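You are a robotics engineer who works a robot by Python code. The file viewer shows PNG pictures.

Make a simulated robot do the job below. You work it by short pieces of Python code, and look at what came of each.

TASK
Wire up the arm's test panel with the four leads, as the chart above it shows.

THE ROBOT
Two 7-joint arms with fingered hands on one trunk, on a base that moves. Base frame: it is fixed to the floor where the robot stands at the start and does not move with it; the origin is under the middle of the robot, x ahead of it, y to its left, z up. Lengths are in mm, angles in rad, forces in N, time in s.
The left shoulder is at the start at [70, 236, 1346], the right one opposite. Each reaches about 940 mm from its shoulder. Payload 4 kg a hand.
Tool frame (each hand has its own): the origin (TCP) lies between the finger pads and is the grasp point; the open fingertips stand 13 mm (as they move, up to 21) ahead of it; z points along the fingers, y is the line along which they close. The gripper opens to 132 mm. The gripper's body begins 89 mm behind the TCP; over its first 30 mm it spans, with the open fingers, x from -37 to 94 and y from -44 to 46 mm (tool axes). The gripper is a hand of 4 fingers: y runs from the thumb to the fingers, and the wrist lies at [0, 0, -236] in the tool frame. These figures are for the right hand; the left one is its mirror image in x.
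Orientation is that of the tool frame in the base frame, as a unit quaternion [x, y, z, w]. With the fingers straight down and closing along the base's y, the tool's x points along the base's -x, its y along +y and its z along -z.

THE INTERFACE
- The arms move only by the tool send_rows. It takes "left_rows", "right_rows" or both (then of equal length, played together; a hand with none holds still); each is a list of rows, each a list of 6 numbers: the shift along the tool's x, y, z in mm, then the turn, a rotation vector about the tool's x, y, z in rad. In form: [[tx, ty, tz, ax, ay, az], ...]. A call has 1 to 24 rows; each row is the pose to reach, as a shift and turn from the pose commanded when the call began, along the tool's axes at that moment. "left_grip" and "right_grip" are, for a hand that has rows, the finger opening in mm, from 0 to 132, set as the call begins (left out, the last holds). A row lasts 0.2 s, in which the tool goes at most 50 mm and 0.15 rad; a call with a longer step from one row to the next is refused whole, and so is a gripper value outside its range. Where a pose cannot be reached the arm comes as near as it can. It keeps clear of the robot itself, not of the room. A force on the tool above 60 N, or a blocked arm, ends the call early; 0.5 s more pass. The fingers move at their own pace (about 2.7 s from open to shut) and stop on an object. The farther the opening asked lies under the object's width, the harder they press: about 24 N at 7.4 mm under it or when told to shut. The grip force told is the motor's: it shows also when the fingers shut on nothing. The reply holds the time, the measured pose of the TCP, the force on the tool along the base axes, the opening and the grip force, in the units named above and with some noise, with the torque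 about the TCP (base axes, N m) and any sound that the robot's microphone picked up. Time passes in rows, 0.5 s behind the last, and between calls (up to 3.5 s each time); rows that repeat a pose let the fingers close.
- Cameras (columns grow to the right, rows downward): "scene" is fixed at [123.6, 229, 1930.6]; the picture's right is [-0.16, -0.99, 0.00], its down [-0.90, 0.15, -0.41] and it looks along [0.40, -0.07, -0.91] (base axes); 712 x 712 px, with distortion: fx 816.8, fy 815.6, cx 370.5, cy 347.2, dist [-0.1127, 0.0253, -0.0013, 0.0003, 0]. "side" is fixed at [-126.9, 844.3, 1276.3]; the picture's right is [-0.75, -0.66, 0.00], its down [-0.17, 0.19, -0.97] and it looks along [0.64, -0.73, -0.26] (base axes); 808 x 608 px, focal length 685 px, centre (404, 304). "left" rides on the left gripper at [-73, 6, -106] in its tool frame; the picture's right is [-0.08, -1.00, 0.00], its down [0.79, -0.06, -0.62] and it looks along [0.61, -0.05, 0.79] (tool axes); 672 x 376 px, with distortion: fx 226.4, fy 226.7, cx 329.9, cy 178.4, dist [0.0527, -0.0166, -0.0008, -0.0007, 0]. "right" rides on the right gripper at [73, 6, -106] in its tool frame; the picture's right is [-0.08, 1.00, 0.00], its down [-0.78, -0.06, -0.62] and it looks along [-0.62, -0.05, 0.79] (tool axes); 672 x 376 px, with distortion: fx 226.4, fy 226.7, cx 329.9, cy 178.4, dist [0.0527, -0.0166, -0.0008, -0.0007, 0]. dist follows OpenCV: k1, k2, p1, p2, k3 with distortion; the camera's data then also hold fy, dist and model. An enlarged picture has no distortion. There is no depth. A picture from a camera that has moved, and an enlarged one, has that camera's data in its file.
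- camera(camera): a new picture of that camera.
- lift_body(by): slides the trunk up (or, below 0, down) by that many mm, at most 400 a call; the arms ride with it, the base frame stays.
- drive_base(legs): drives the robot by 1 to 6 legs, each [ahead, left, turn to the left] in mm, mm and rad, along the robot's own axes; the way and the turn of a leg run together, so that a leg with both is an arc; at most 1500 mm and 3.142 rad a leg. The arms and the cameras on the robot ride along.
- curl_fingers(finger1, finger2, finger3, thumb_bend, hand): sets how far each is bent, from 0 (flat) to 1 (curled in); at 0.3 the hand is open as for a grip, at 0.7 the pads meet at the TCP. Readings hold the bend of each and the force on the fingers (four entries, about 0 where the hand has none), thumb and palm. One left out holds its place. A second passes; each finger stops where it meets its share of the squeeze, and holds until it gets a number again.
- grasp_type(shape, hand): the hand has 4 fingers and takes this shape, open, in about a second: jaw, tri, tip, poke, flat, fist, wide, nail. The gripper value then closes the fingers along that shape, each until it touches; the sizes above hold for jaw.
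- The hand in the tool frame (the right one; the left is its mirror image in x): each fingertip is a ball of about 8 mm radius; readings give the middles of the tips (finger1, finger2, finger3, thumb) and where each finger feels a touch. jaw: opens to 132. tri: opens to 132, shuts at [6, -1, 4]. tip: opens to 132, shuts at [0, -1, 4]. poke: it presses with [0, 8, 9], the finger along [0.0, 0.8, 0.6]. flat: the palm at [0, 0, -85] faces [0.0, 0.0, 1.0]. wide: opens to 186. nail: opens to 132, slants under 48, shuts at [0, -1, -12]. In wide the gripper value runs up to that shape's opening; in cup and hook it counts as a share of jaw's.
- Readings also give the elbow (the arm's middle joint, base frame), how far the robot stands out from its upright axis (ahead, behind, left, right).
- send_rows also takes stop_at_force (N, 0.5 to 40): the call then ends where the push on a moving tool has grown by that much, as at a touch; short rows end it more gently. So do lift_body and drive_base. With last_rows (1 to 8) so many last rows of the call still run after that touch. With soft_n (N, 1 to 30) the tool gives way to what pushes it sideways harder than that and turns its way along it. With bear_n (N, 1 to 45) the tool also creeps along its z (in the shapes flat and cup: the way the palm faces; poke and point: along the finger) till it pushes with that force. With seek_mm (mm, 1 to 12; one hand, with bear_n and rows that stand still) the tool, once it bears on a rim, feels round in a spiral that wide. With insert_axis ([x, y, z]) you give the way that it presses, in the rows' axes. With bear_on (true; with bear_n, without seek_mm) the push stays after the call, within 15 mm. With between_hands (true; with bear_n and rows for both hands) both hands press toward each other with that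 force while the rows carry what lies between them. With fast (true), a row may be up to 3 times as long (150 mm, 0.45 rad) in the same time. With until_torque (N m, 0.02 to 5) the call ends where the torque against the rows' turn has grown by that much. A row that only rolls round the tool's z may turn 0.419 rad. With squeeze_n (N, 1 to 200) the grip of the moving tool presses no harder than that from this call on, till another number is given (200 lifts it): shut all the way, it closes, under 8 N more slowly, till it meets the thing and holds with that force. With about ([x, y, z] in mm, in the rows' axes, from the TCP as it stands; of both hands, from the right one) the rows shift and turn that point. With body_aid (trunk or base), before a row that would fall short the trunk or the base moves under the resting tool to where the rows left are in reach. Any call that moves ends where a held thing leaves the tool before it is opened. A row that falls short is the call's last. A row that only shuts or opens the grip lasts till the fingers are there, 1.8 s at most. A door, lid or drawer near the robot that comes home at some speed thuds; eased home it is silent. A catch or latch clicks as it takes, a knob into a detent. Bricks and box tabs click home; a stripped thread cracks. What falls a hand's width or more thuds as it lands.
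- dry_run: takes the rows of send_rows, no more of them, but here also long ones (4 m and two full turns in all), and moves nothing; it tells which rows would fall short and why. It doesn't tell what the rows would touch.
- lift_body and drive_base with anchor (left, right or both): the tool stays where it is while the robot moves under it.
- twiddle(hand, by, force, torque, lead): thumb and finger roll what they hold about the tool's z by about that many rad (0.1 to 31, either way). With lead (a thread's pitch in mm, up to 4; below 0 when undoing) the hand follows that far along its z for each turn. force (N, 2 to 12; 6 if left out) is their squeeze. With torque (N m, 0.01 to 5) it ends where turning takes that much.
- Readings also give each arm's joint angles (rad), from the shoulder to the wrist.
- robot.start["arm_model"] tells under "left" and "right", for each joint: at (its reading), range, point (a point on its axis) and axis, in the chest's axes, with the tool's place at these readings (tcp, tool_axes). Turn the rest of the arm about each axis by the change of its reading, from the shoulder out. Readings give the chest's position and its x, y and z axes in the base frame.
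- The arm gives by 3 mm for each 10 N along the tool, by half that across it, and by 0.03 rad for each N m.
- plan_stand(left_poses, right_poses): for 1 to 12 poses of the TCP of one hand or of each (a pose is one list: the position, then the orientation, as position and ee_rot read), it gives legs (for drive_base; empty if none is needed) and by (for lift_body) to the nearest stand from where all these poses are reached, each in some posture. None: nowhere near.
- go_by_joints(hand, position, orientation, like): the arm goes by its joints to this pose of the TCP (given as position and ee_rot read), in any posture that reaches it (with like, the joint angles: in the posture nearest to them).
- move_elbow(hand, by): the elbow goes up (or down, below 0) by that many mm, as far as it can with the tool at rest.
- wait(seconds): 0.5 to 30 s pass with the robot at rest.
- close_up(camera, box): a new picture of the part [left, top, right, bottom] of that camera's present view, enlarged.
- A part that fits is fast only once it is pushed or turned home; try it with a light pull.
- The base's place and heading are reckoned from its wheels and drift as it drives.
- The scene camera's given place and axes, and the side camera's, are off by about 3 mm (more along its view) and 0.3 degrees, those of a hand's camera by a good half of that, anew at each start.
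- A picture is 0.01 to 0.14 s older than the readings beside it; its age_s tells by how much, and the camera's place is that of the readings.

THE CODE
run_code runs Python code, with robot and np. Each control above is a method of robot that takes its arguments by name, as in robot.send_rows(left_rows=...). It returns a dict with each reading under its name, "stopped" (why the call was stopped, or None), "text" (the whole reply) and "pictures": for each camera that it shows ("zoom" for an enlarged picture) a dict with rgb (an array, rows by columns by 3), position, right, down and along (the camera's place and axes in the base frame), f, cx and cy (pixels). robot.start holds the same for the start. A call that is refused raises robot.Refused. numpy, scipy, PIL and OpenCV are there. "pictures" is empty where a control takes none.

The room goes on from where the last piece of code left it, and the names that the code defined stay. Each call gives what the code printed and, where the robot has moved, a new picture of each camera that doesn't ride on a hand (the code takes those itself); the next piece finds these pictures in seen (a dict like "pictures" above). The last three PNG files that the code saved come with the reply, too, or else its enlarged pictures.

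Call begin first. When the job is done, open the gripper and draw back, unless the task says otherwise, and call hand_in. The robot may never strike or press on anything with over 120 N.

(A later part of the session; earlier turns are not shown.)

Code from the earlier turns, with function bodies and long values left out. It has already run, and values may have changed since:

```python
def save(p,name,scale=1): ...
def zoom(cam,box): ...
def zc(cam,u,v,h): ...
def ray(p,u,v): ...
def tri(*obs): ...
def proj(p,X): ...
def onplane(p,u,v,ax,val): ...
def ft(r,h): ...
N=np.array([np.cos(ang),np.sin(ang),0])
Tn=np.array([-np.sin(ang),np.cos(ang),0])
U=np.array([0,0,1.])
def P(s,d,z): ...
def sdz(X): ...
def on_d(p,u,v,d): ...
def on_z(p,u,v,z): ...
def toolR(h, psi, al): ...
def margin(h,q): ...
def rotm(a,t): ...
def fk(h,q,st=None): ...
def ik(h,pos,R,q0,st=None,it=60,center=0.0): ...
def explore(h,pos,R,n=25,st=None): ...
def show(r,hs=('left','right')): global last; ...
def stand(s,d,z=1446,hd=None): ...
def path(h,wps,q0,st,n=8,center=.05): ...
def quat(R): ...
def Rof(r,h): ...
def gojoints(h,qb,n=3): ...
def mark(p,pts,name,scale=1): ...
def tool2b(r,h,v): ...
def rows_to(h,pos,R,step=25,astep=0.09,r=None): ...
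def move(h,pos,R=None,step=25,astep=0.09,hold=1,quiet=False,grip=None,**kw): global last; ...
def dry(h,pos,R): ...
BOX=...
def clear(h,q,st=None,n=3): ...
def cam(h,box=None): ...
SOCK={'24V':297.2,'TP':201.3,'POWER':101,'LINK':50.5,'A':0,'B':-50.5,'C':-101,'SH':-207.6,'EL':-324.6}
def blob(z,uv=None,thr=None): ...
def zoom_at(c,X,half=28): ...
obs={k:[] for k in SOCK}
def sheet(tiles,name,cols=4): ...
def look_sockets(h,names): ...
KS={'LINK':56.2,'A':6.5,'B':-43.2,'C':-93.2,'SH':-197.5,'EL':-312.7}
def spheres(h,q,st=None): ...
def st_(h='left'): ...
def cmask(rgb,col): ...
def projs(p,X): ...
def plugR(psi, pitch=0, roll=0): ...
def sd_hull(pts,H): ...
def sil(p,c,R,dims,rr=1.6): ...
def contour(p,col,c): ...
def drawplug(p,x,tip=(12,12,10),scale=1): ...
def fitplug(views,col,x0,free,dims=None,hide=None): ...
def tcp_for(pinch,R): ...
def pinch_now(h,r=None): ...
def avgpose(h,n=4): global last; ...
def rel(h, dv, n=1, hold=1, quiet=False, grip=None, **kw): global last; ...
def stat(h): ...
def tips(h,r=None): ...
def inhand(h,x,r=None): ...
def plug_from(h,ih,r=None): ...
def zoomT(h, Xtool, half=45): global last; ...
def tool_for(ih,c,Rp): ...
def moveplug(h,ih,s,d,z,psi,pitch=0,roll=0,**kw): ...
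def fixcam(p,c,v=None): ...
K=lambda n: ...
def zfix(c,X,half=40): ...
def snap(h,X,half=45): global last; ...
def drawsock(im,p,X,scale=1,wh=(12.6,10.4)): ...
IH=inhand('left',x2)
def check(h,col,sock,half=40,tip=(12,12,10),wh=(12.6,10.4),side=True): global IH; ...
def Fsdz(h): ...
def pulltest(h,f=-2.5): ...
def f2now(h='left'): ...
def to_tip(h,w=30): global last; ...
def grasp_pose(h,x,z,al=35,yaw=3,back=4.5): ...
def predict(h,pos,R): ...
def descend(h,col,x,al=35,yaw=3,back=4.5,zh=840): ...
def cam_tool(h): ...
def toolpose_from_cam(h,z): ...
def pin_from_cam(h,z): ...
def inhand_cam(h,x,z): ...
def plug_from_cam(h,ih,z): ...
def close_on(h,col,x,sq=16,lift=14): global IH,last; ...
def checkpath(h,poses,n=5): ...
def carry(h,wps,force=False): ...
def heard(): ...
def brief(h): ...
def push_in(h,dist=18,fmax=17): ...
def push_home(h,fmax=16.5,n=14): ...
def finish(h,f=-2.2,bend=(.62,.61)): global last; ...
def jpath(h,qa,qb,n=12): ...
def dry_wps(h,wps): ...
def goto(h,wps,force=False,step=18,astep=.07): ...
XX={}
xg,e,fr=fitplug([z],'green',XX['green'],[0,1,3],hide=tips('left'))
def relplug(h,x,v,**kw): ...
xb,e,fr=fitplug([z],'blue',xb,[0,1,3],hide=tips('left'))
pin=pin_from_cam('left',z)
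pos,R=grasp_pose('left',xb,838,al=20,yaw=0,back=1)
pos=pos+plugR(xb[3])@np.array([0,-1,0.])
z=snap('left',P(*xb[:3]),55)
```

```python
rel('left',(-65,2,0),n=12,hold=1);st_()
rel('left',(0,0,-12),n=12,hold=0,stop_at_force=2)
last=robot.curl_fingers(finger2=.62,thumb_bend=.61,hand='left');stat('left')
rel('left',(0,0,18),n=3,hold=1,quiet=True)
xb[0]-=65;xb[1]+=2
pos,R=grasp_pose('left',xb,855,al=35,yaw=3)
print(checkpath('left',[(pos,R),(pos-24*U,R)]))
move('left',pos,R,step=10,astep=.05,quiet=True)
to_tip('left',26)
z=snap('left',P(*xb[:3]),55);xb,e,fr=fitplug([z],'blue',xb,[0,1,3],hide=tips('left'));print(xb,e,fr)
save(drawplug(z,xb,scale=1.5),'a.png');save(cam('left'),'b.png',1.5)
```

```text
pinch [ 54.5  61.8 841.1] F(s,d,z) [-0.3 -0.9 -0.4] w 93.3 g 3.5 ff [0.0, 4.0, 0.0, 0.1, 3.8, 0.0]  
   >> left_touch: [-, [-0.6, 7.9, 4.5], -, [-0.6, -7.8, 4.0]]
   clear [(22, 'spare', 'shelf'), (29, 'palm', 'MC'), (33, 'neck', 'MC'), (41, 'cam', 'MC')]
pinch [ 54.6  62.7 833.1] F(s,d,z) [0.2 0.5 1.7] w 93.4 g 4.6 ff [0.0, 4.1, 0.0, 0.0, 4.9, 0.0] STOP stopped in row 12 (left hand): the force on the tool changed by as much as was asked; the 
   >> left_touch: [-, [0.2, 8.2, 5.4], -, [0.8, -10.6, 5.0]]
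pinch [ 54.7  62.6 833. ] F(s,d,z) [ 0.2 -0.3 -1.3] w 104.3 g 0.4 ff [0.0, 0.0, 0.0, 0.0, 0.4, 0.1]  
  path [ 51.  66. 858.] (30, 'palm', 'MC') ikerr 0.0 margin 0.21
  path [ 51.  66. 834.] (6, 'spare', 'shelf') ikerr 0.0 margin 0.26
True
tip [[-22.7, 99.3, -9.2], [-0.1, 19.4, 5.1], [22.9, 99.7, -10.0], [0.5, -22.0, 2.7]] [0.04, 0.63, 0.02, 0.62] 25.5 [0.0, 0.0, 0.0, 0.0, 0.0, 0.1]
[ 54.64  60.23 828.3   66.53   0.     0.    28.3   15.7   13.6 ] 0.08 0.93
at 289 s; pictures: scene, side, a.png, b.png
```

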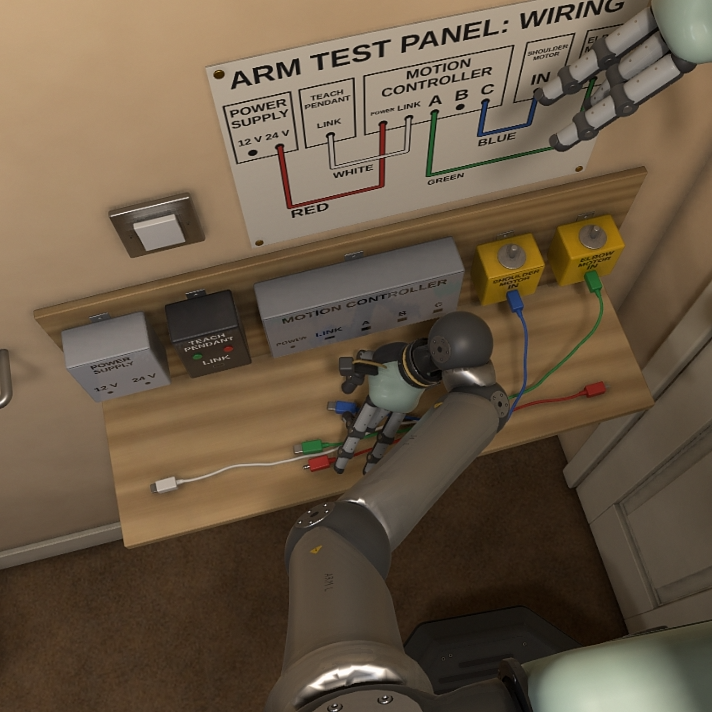

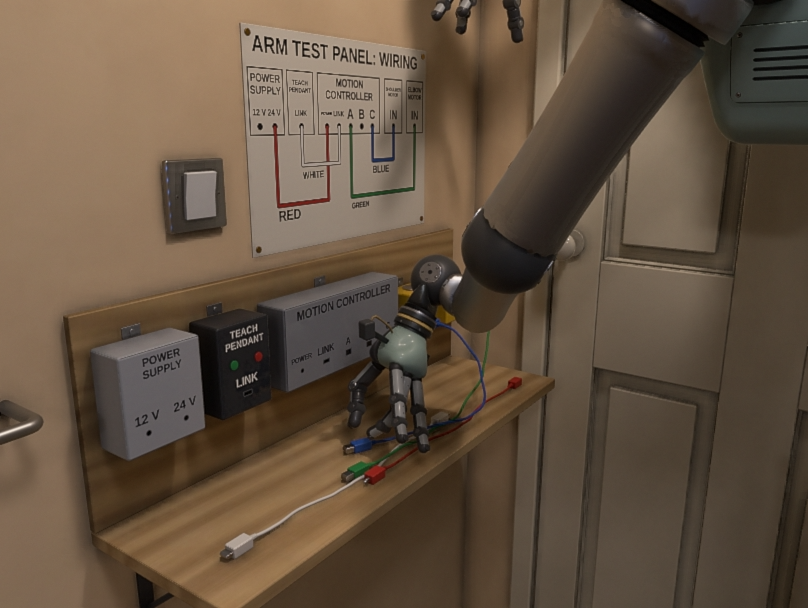

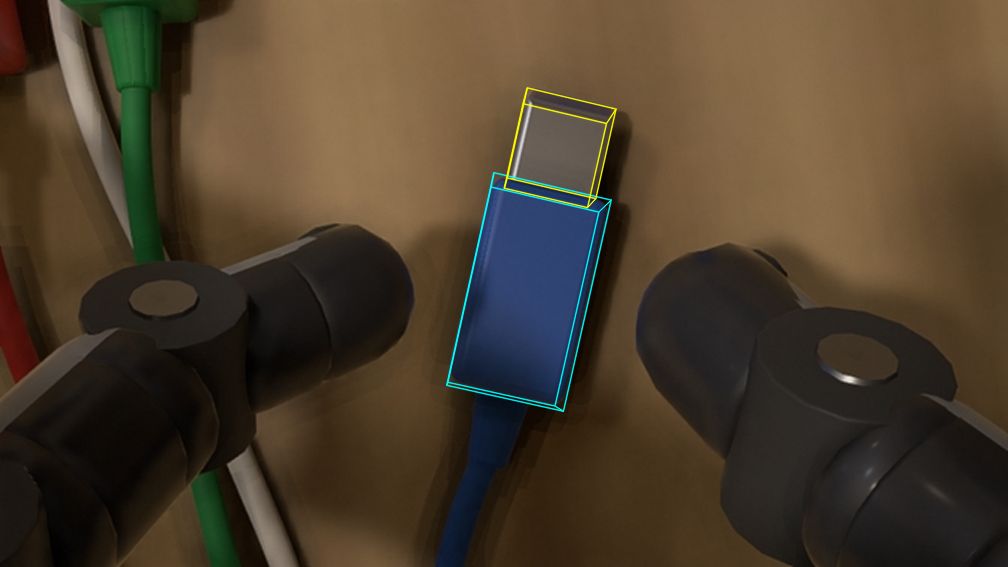

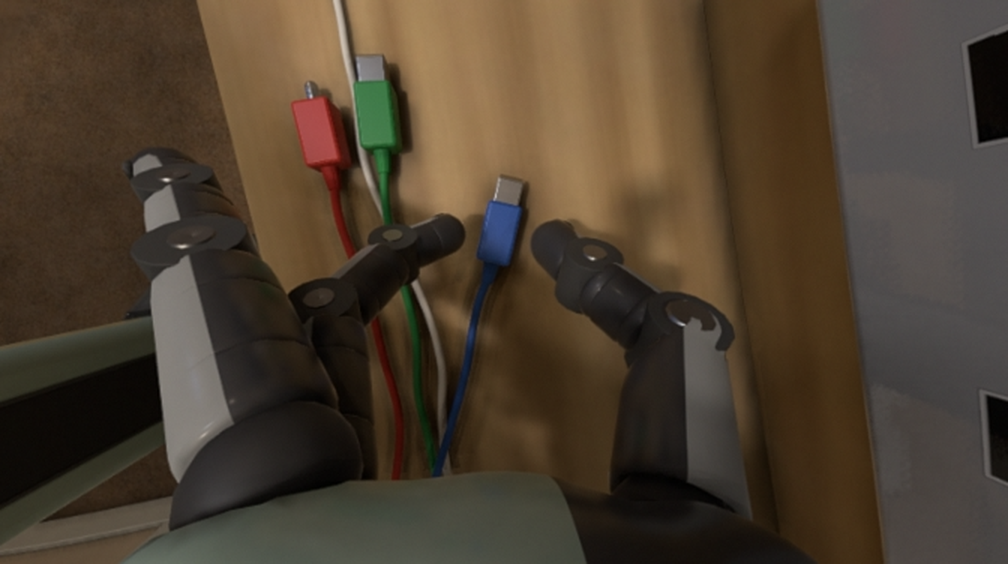

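```python
xb=descend('left','blue',xb,al=34,yaw=3.5)
if sdz(pinch_now('left'))[2]<833: xb=close_on('left','blue',xb)
```

```text
pinch [ 51.7  61.7 839.3] F(s,d,z) [ 0.7 -0.2  0.3] w 25.6 g 0.2 ff [0.1, 0.0, 0.1, 0.1, 0.0, 0.0]  
plug [ 54.24  61.2  828.3   66.29   0.     0.  ] 0.07 0.92
shift [0.31 1.34]
pinch [ 51.9  64.2 831.7] F(s,d,z) [0.1 0.8 2.8] w 24.9 g 0.1 ff [0.1, 0.0, 0.0, 0.0, 2.1, 0.0] STOP stopped in row 11 (left hand): the force on the tool changed by as much as was asked; the 
   >> left_touch: [-, -, -, [6.2, -24.4, 15.4]]
plug [ 55.83  61.48 828.3   66.26   0.     0.  ] 0.05 0.94
pinch [ 50.8  64.5 832.6] F(s,d,z) [-0.3  2.1  3.2] w 12.7 g 15.9 ff [0.0, 13.7, 3.3, 0.0, 13.7, 0.1]  
   >> left_touch: [-, [-0.1, 7.7, 3.6], [27.0, 89.7, 2.4], [0.7, -7.0, 3.1]]
pinch [ 52.7  64.1 832.3] F(s,d,z) [ 0.4  0.1 -0.2] w 96.5 g 13.9 ff [0.1, 13.9, 0.1, 0.0, 13.9, 0.1]  
   >> left_touch: [-, [0.3, 8.6, 3.1], -, [0.1, -8.3, 2.9]]
fingers [[-22.7, 93.8, -5.2], [0.3, 13.4, 4.6], [23.0, 106.9, -17.5], [-0.2, -15.2, 3.8]] [0.08, 0.67, 0.0, 0.66] 96.5 [0.1, 13.9, 0.1, 0.0, 13.9, 0.1]
plug [ 55.18  62.92 829.48  66.53   0.     0.  ] 0.07 0.86
in hand [-1.24 -0.84  9.03]
pinch [ 51.4  63.5 846.5] F(s,d,z) [-0.1  0.  -0.5] w 96.5 g 13.9 ff [0.0, 13.9, 0.0, 0.0, 13.8, 0.1]  
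   >> left_touch: [-, [-0.4, 8.2, 3.9], -, [-0.9, -8.6, 3.3]]
at 300 s; pictures: scene, side, a.png
```

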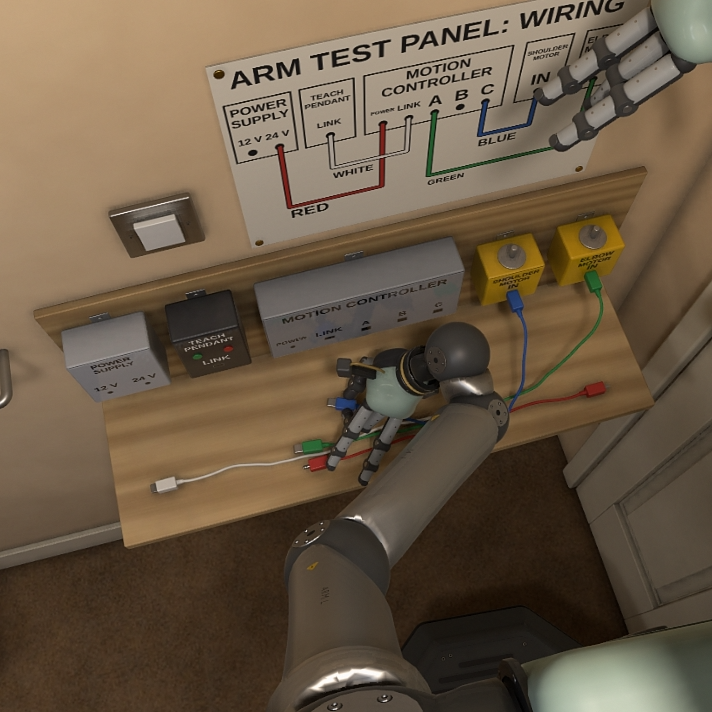

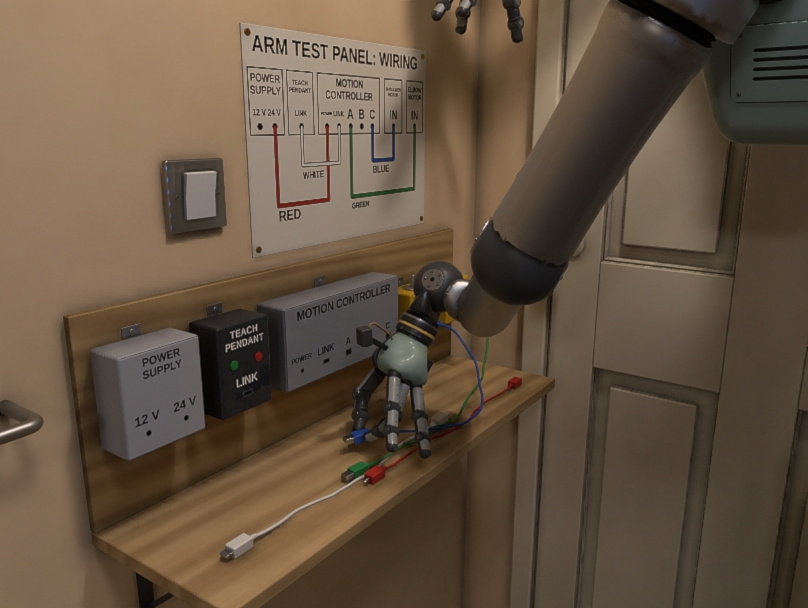

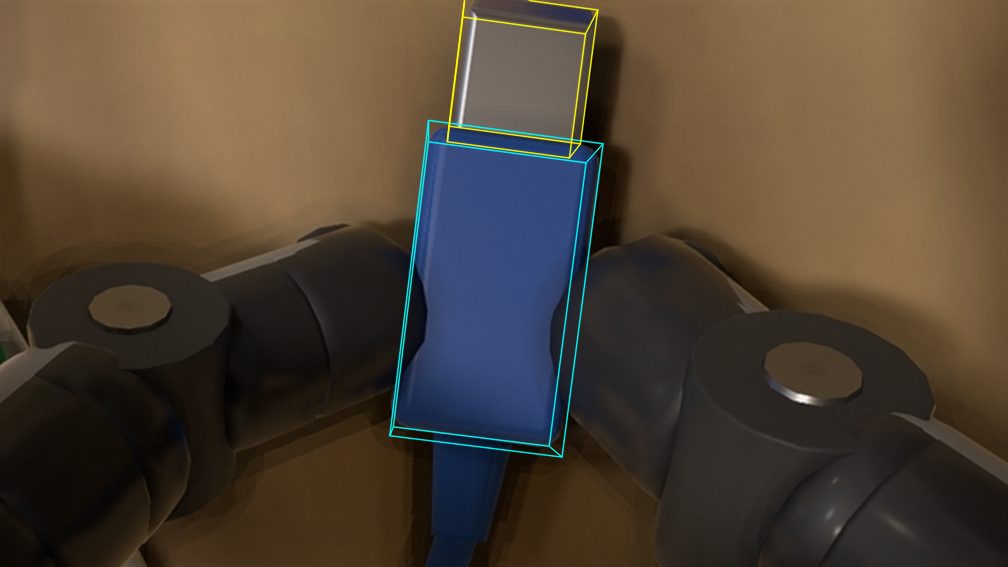

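```python
carry('left',[(50,68,880,55),(10,62,930,15),(-93.2,52,946,0),(-93.2,35,946,0)])
z,x2=check('left','blue',K('C'),50)
```

```text
path [ 45.  72. 887.] (27, 'spare', 'shelf') ikerr 0.0 margin 0.14
  path [  9.  68. 937.] (52, 'cam', 'MC') ikerr 0.0 margin 0.36
  path [-93.  58. 953.] (43, 'spare', 'MC') ikerr 0.0 margin 0.56
  path [-93.  41. 953.] (26, 'spare', 'MC') ikerr 0.0 margin 0.62
plug [ 50.4  68.2 880.6  55.    0.1  -0. ] q [0.581, 0.288, -1.407, 1.335, 1.257, -1.792, 2.625] [(56, 'cam', 'MC'), (57, 'spare', 'shelf')] ff [0.1, 13.7, 0.0, 0.0, 13.6, 0.0]
plug [ 11.5  62.3 926.9  15.1  -0.1  -0.4] q [0.367, 0.442, -1.173, 1.77, 1.028, -1.464, 2.135] [(55, 'cam', 'MC'), (79, 'spare', 'MC')] ff [0.1, 13.7, 0.0, 0.1, 13.6, 0.0]
plug [-94.3  52.5 948.1  -0.4  -0.1   0.1] q [0.379, 0.267, -1.127, 1.709, 0.866, -1.414, 1.993] [(42, 'spare', 'MC'), (56, 'cam', 'MC')] ff [0.0, 13.6, 0.0, 0.0, 13.7, 0.0]
plug [-92.1  34.  946.6   0.1   0.3   0.1] q [0.358, 0.23, -1.047, 1.662, 0.817, -1.375, 1.97] [(25, 'spare', 'MC'), (43, 'cam', 'MC')] ff [0.0, 13.7, 0.1, 0.0, 13.7, 0.0]
pred [-92.18  34.05 946.44   0.1    0.26   0.07] 
fit  [-94.    33.55 946.44   0.65   0.26   0.07] 0.09 0.88
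at 310 s; pictures: scene, side, a.png, c.png, b.png
```

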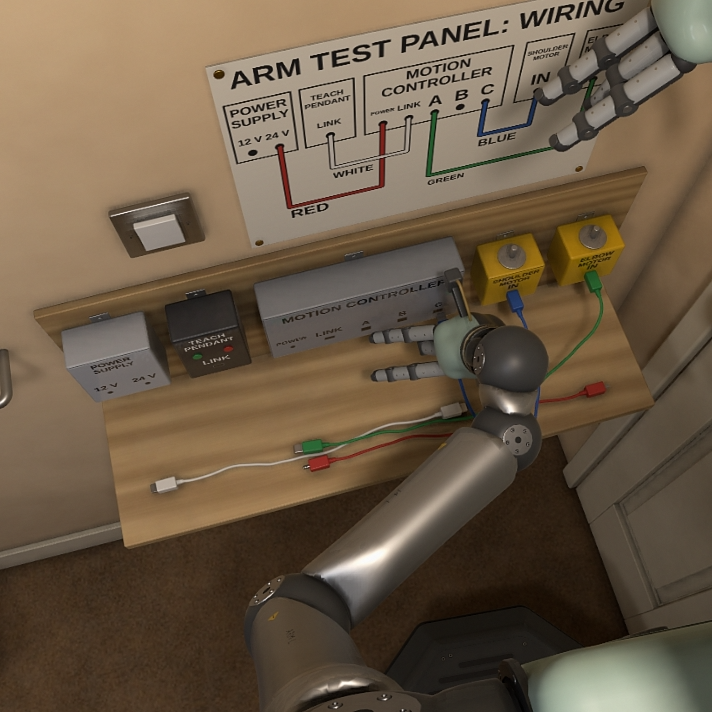

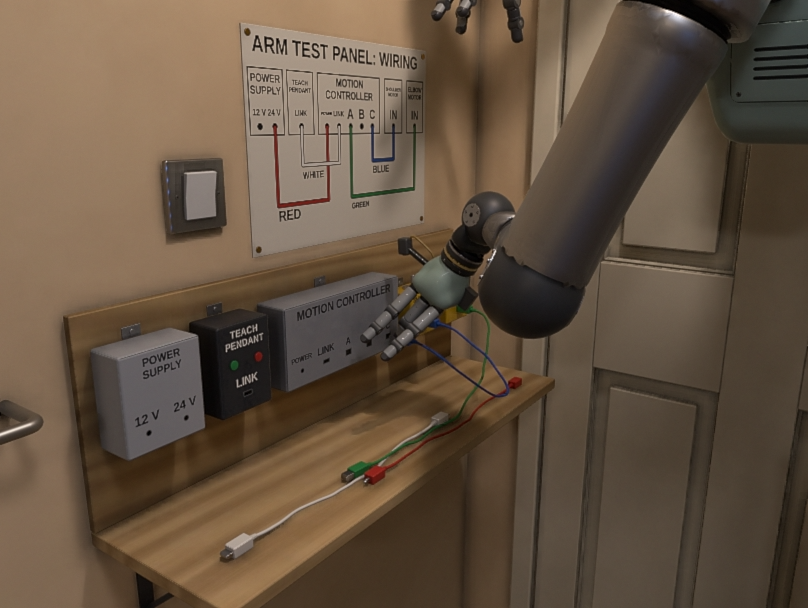

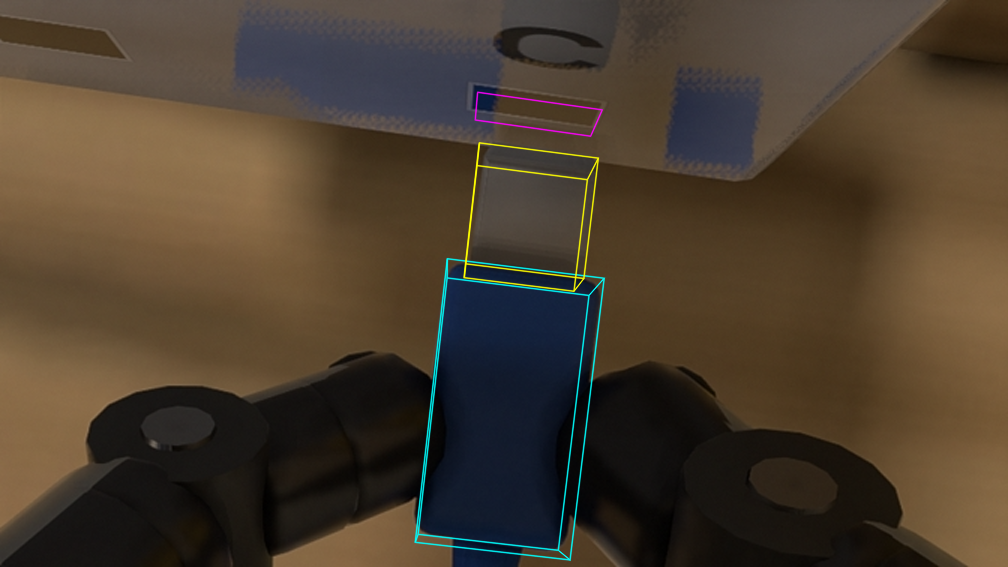

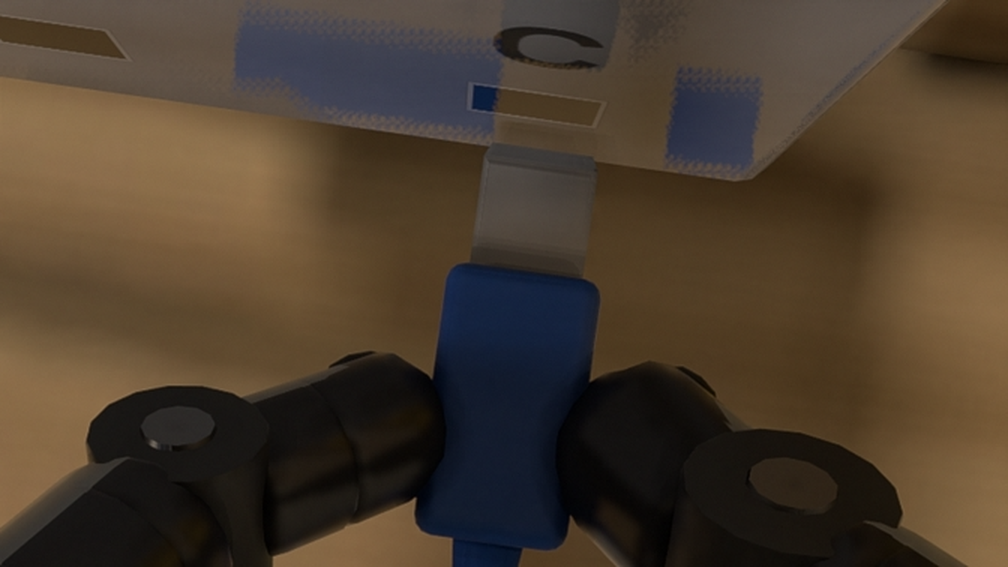

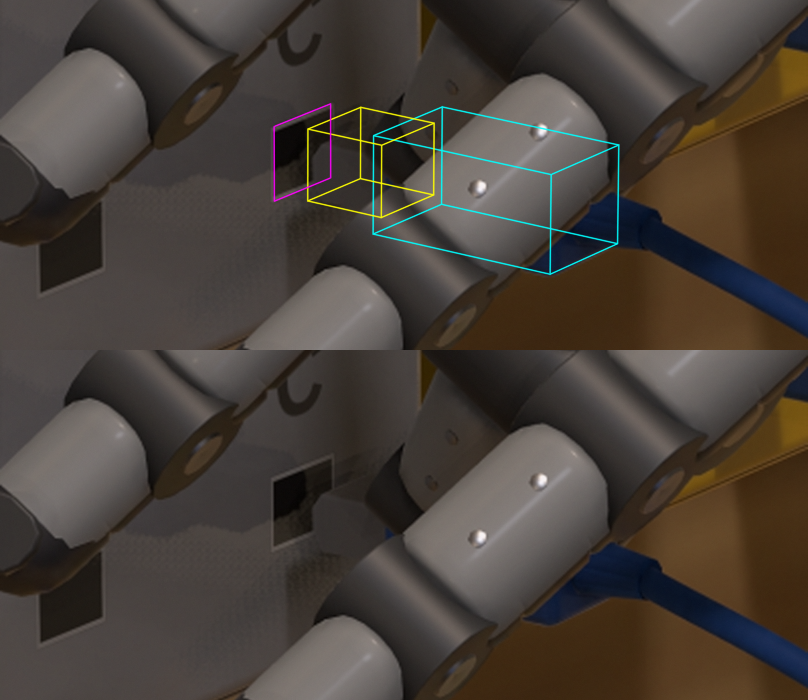

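```python
rel('left',(1.1,0,0.5),n=1,hold=1,quiet=True)
push_in('left',19)
if plug_from('left',IH)[1]<25: print(push_home('left'))
z,x2=check('left','blue',K('C'),50)
```

```text
plug [-91.8  21.2 945.4] F [ 0.1  2.  -0.5] ff [0.1, 14.7, 0.0, 0.0, 14.3] [] STOP
  plug [-91.8  21.2 945.4] F [ 0.8  2.2 -0.1] ff [0.0, 14.7, 0.0, 0.0, 14.5] [] 
  plug [-92.  21. 945.] F [-0.4  5.6  0.6] ff [0.0, 15.1, 0.0, 0.1, 14.3] [] 
  plug [-92.   21.1 945.2] F [1.4 8.6 0.1] ff [0.0, 15.1, 0.1, 0.1, 14.7] [] 
  plug [-92.4  20.5 945.7] F [0.7 9.1 1.2] ff [0.0, 15.9, 0.0, 0.0, 14.9] [] 
  plug [-92.6  20.4 946. ] F [ 0.9 10.5  1.6] ff [0.0, 16.0, 0.1, 0.0, 14.8] [] 
  plug [-92.7  18.8 945.5] F [ 1.9 10.6  2.4] ff [0.1, 16.7, 0.0, 0.1, 15.2] [] 
  plug [-91.5  17.5 944.8] F [-0.   8.8  1.2] ff [0.0, 16.4, 0.0, 0.1, 15.5] [] 
  plug [-92.5  16.3 945.8] F [1.  9.2 1. ] ff [0.1, 16.2, 0.0, 0.0, 15.6] ['heard: snap'] 
  plug [-92.5  16.2 945.9] F [1.4 8.6 1.3] ff [0.1, 16.3, 0.0, 0.0, 15.4] [] 
  plug [-92.6  15.7 945.9] F [1.  9.5 1.6] ff [0.0, 16.5, 0.0, 0.1, 15.3] [] 
True
pred [-92.59  15.73 946.    -0.12  -0.1    0.14] 
fit  [-92.95  16.63 946.     1.53  -0.1    0.14] 0.09 0.77
at 322 s; pictures: scene, side, a.png, c.png, b.png
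```

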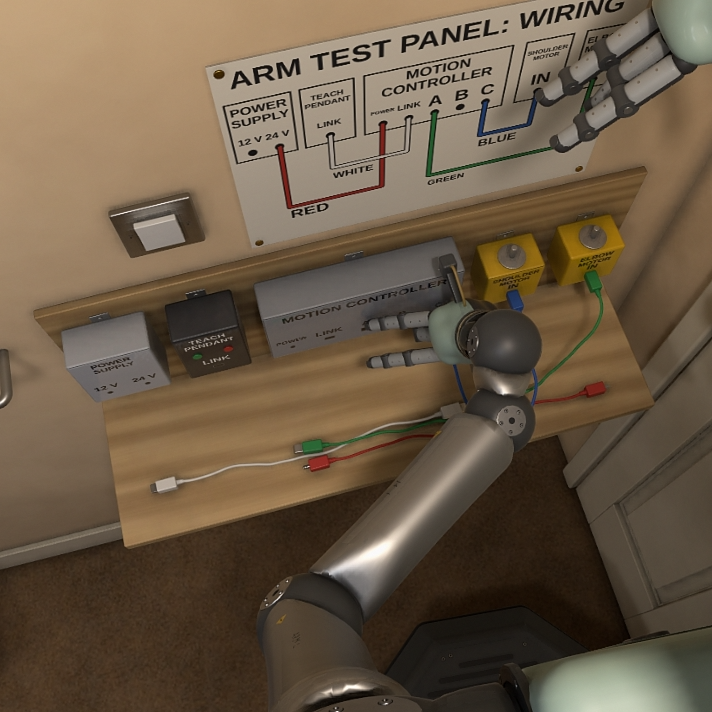

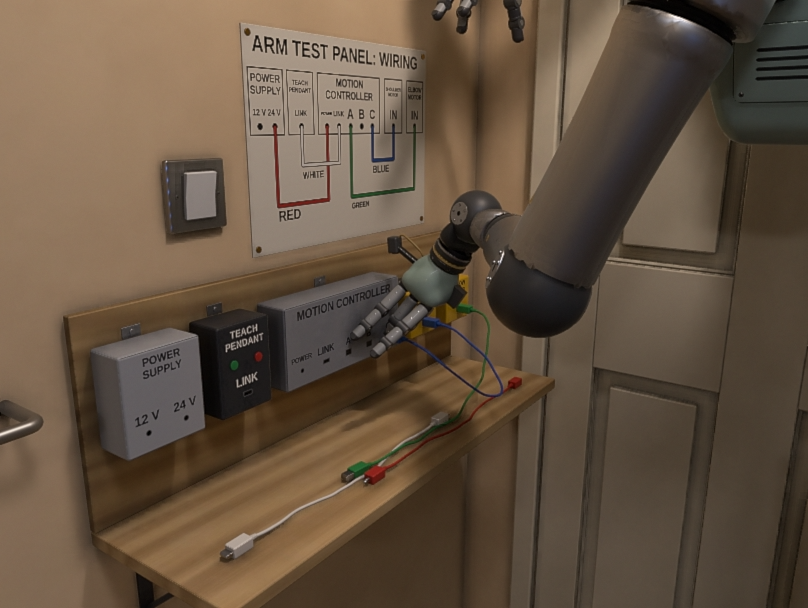

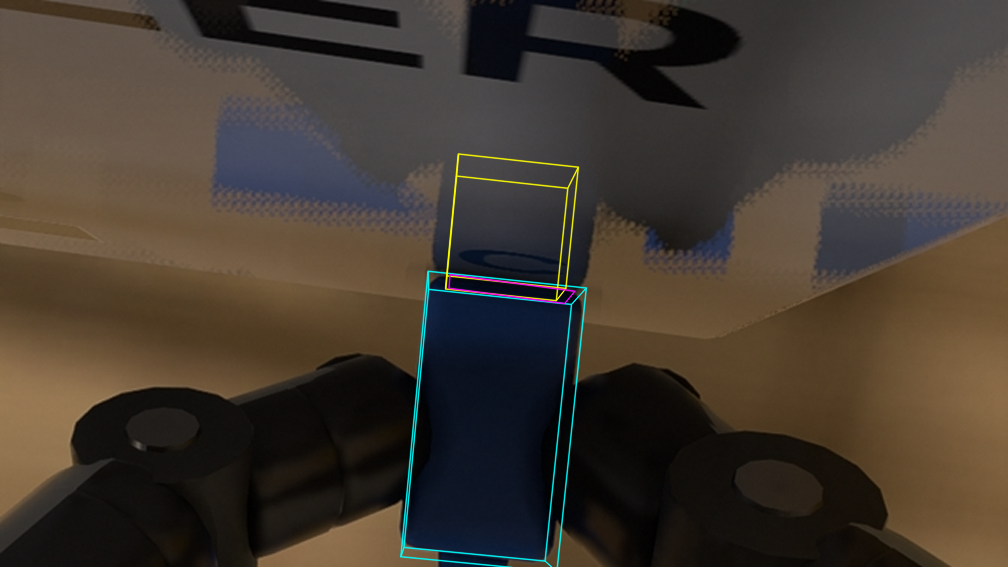

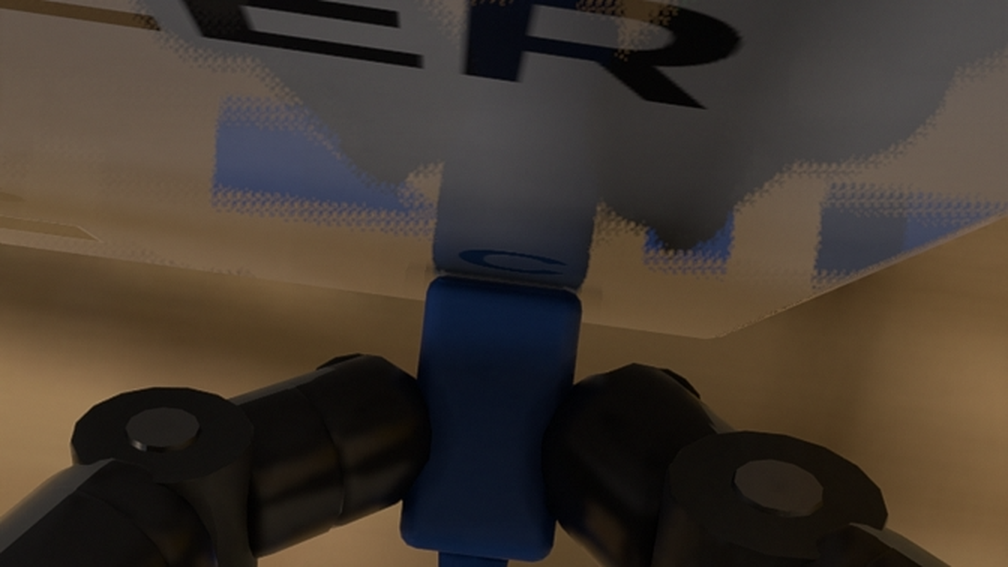

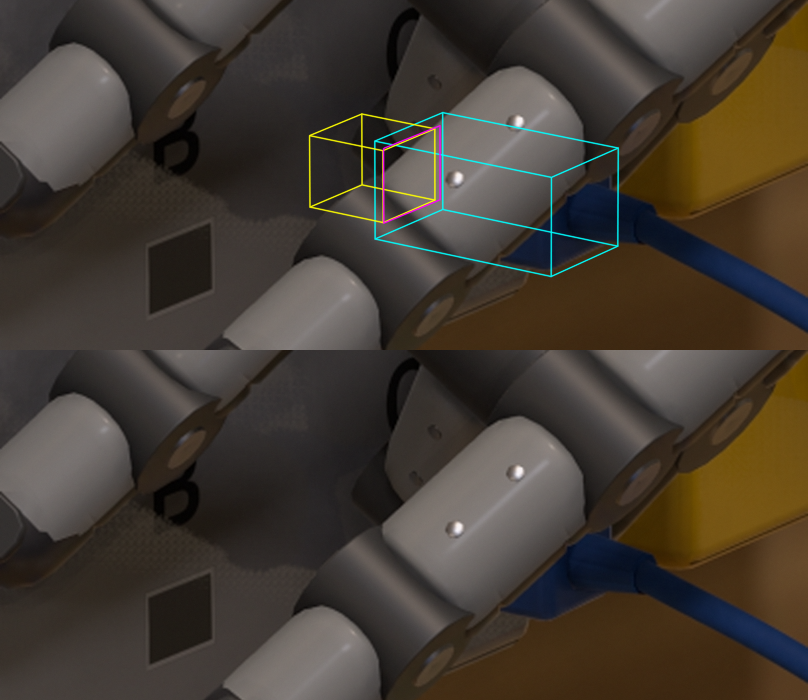

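```python
finish('left')
z=snap('left',K('C')-20*N,60);save(z,'b.png',1.5)
BOX['leadsR']=([-330,0,820],[-80,150,958])
SOCK.update({'POWER':106.2,'LINK':56.2,'A':6.5,'TP':206,'24V':301,'12V':351});OFF=np.array([0,2.5,8.]);tiles=[]
for n in('POWER','TP','24V','12V'):obs[n]=[]
goto('left',[(0,70,990,0,45)])
for s,d,z_,al in [(60,60,930,55),(150,60,930,55),(240,60,930,55),(320,60,930,55),(270,42,905,55),(170,42,905,55),(90,42,905,55)]:
    goto('left',[(s,d,z_,0,al)]);last=robot.wait(seconds=.5)
    look_sockets('left',['POWER','LINK','TP','24V','12V','A'])
sheet(tiles,'a.png',5)
for n in obs:
    if len(obs[n])>1: X,e=tri(*obs[n]);print(n,sdz(X),e)
```

```text
plug [-92.5  15.5 946.1] F [ 0.8 11.3  1.6] ff [0.0, 16.8, 0.0, 0.0, 15.4] [] 
  plug [-92.4  15.7 946.2] F [-0.4  8.8  1.1] ff [0.0, 16.3, 0.0, 0.0, 15.6] [] 
  plug [-92.3  16.1 946.3] F [ 0.5  4.8 -0.1] ff [0.1, 16.0, 0.0, 0.1, 15.5] [] 
  plug [-91.8  15.9 945.3] F [ 0.2 -2.2  0.1] ff [0.1, 15.5, 0.1, 0.1, 14.5] [] 
  plug [-91.9  15.5 945.1] F [2.1 2.7 1. ] ff [0.0, 16.0, 0.0, 0.1, 14.6] [] 
pinch [-91.6  19.  948. ] F(s,d,z) [-0.6 -0.1  0.6] w 111.7 g 0.1 ff [0.0, 0.1, 0.0, 0.1, 0.1, 0.0]  
pinch [-93.2  31.3 979.3] F(s,d,z) [-0.5  0.1 -0.1] w 115.6 g 0.1 ff [0.1, 0.0, 0.0, 0.0, 0.0, 0.0]  
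pinch [-93.4  56.7 988.2] F(s,d,z) [-1.6  0.4 -0.4] w 115.6 g 0.0 ff [0.1, 0.1, 0.0, 0.1, 0.0, 0.1]  
  path [  1.  73. 993.] (47, 'spare', 'MC') ikerr 0.0 margin 0.48
at [  0.   69.9 990.8] 0.1 [0.365, 0.635, -1.262, 2.026, 0.937, -1.264, 2.068] [(56, 'spare', 'MC'), (96, 'palm', 'leadsR')]
  path [ 61.  63. 932.] (49, 'spare', 'TP') ikerr 0.0 margin 0.6
at [ 60.6  60.2 929.5] 0.4 [0.215, 0.73, -1.241, 1.857, 0.867, -0.86, 2.244] [(49, 'spare', 'TP'), (91, 'cam', 'MC')]
  path [151.  63. 932.] (49, 'spare', 'TP') ikerr 0.0 margin 0.51
at [149.3  60.2 929.7] 0.3 [0.169, 0.969, -1.183, 1.904, 0.684, -0.768, 2.489] [(49, 'spare', 'TP'), (90, 'cam', 'TP')]
  path [241.  63. 932.] (51, 'spare', 'PS') ikerr 0.0 margin 0.27
at [239.5  59.3 931.4] 0.4 [0.133, 1.169, -1.155, 1.868, 0.565, -0.611, 2.721] [(51, 'spare', 'PS'), (91, 'cam', 'TP')]
  path [321.  63. 932.] (29, 'spare', 'handle') ikerr 0.0 margin 0.11
at [320.6  59.5 928.5] 0.5 [0.086, 1.3, -1.124, 1.772, 0.501, -0.431, 2.883] [(28, 'spare', 'handle'), (91, 'cam', 'PS')]
  path [271.  45. 907.] (32, 'spare', 'handle') ikerr 0.0 margin 0.2
at [270.3  41.9 907.1] 0.4 [0.154, 1.152, -1.143, 1.73, 0.483, -0.517, 2.803] [(33, 'spare', 'PS'), (71, 'cam', 'PS')]
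  path [171.  45. 907.] (33, 'spare', 'PS') ikerr 0.0 margin 0.4
at [169.8  42.7 905.5] 0.1 [0.19, 0.962, -1.18, 1.787, 0.602, -0.686, 2.592] [(34, 'spare', 'PS'), (71, 'cam', 'TP')]
  path [ 91.  45. 907.] (31, 'spare', 'TP') ikerr 0.0 margin 0.59
at [ 90.3  42.1 905.8] 0.1 [0.229, 0.77, -1.223, 1.763, 0.733, -0.785, 2.405] [(31, 'spare', 'TP'), (72, 'cam', 'MC')]
24V [302.59   1.31 945.31] [0.46, 0.77, 0.37, 0.09]
POWER [107.29   0.81 944.79] [1.41, 0.46, 0.9, 0.95, 1.13]
LINK [ 56.91   1.48 945.17] [0.94, 0.39, 1.97, 1.41, 0.1, 0.62, 1.33]
A [  7.22   1.83 945.72] [0.46, 0.8, 0.99, 1.13, 1.27, 0.03, 1.19]
B [-42.9    2.27 945.96] [1.13, 0.42, 0.79, 0.76, 0.78, 0.91]
C [-93.24   2.16 945.78] [1.33, 0.85, 0.59, 0.34, 1.02, 1.0, 1.17]
SH [-197.53    2.73  945.99] [0.51, 1.12, 0.31, 0.81, 0.79, 1.78, 0.83, 1.0, 1.25, 0.21, 2.23]
EL [-312.73    2.41  944.95] [0.6, 0.98, 0.81, 1.13, 0.43, 0.19]
12V [351.7    2.28 946.38] [0.52, 0.13, 0.57]
at 348 s; pictures: scene, side, b.png, a.png
```

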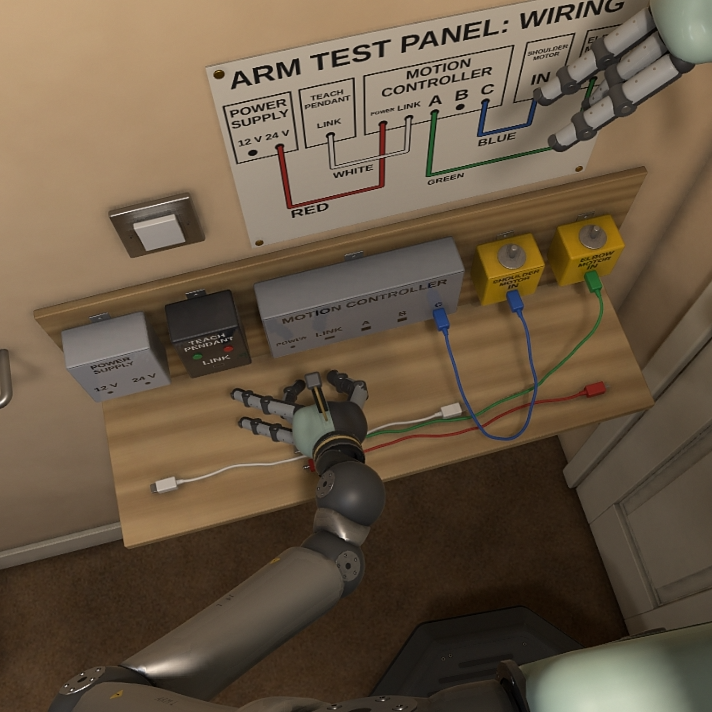

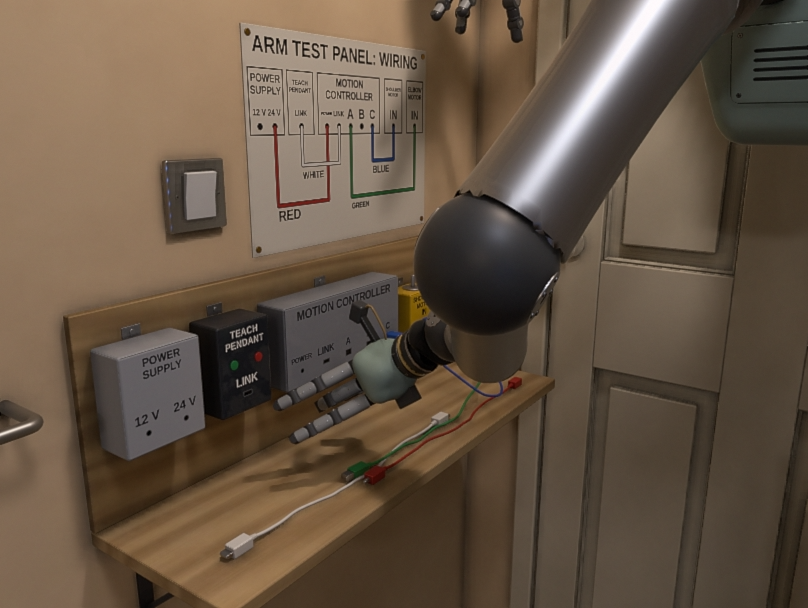

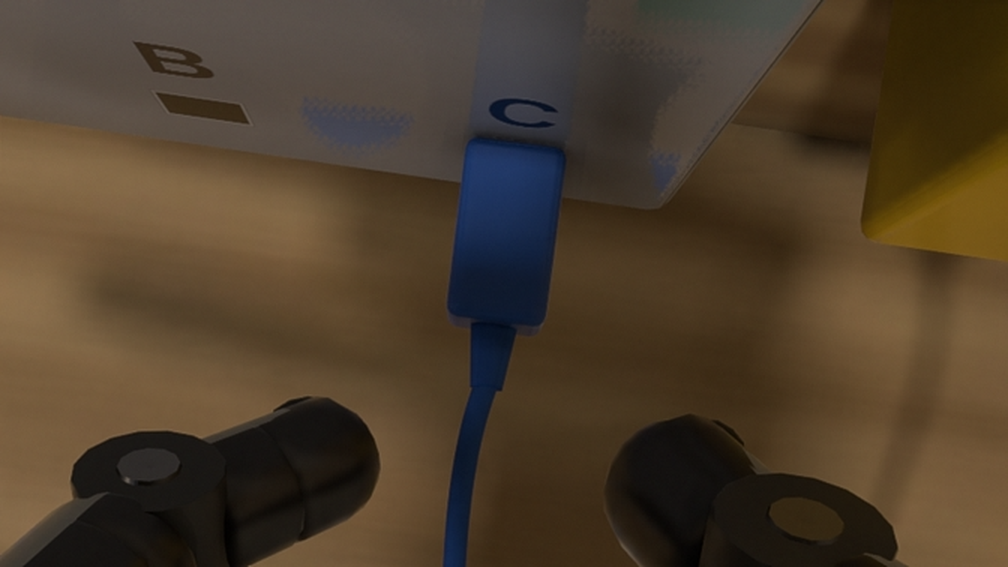

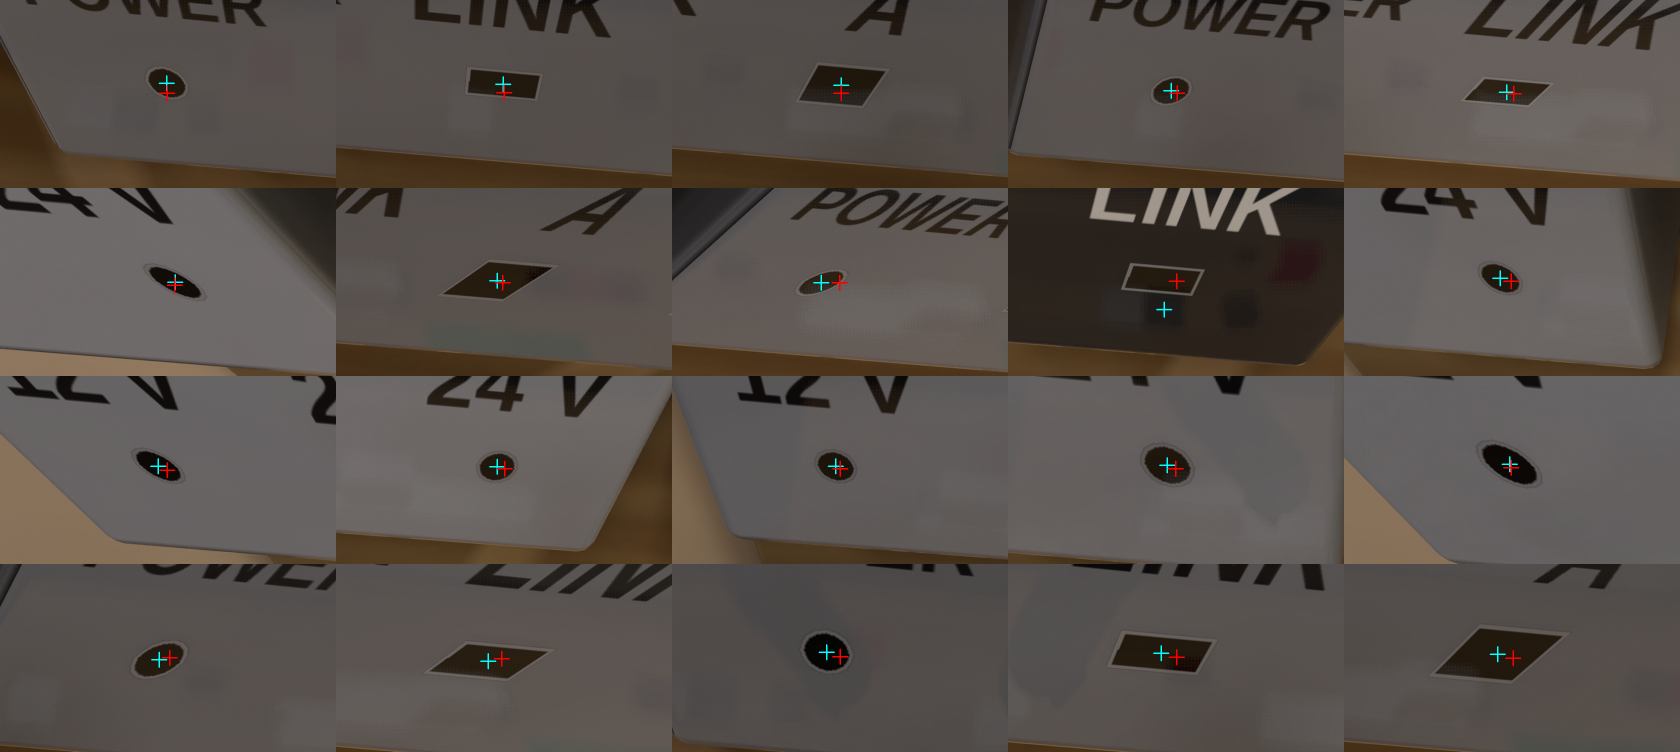

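```python
KS.update({'24V':302.5,'TP':207.7,'POWER':107.1,'LINK':57.0,'A':7.1});ZS=945.7;DS=1.8
goto('left',[(110,80,900,20,35),(135,100,865,60,25),(135,102,852,82,20)])
to_tip('left',20)
z=snap('left',P(122,108,828),60)
xg,e,fr=fitplug([z],'green',[116,104,828.3,85,0,0],[0,1,3],hide=tips('left'));print(xg,e,fr)
save(drawplug(z,xg,scale=1.5),'a.png');save(zfix('side',P(115,110,830),35),'b.png')
```

```text
path [110.  83. 903.] (43, 'spare', 'TP') ikerr 0.0 margin 0.37
  path [134. 102. 869.] (50, 'spare', 'shelf') ikerr 0.0 margin 0.14
  path [134. 103. 856.] (44, 'spare', 'shelf') ikerr 0.0 margin 0.02
at [110.3  79.7 899.6] 0.4 [0.089, 0.653, -0.846, 1.874, 0.421, -1.283, 2.569] [(64, 'cam', 'MC'), (72, 'spare', 'shelf')]
at [134.2 100.  863.7] 0.4 [0.18, 0.436, -0.806, 1.625, 0.805, -1.597, 2.7] [(50, 'spare', 'shelf'), (75, 'cam', 'TP')]
at [134.7 102.  851.9] 0.5 [0.229, 0.318, -0.71, 1.468, 0.988, -1.695, 2.752] [(45, 'spare', 'shelf'), (62, 'palm', 'MC')]
tip [[-23.2, 101.8, -10.1], [-0.6, 15.0, 4.0], [22.7, 99.8, -10.4], [-0.3, -18.2, 3.4]] [0.02, 0.66, 0.03, 0.64] 19.6 [0.0, 0.0, 0.1, 0.0, 0.0, 0.0]
[114.36 104.78 828.3   83.62   0.     0.    28.3   15.7   13.6 ] 0.11 0.83
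at 359 s; pictures: scene, side, a.png, b.png
```

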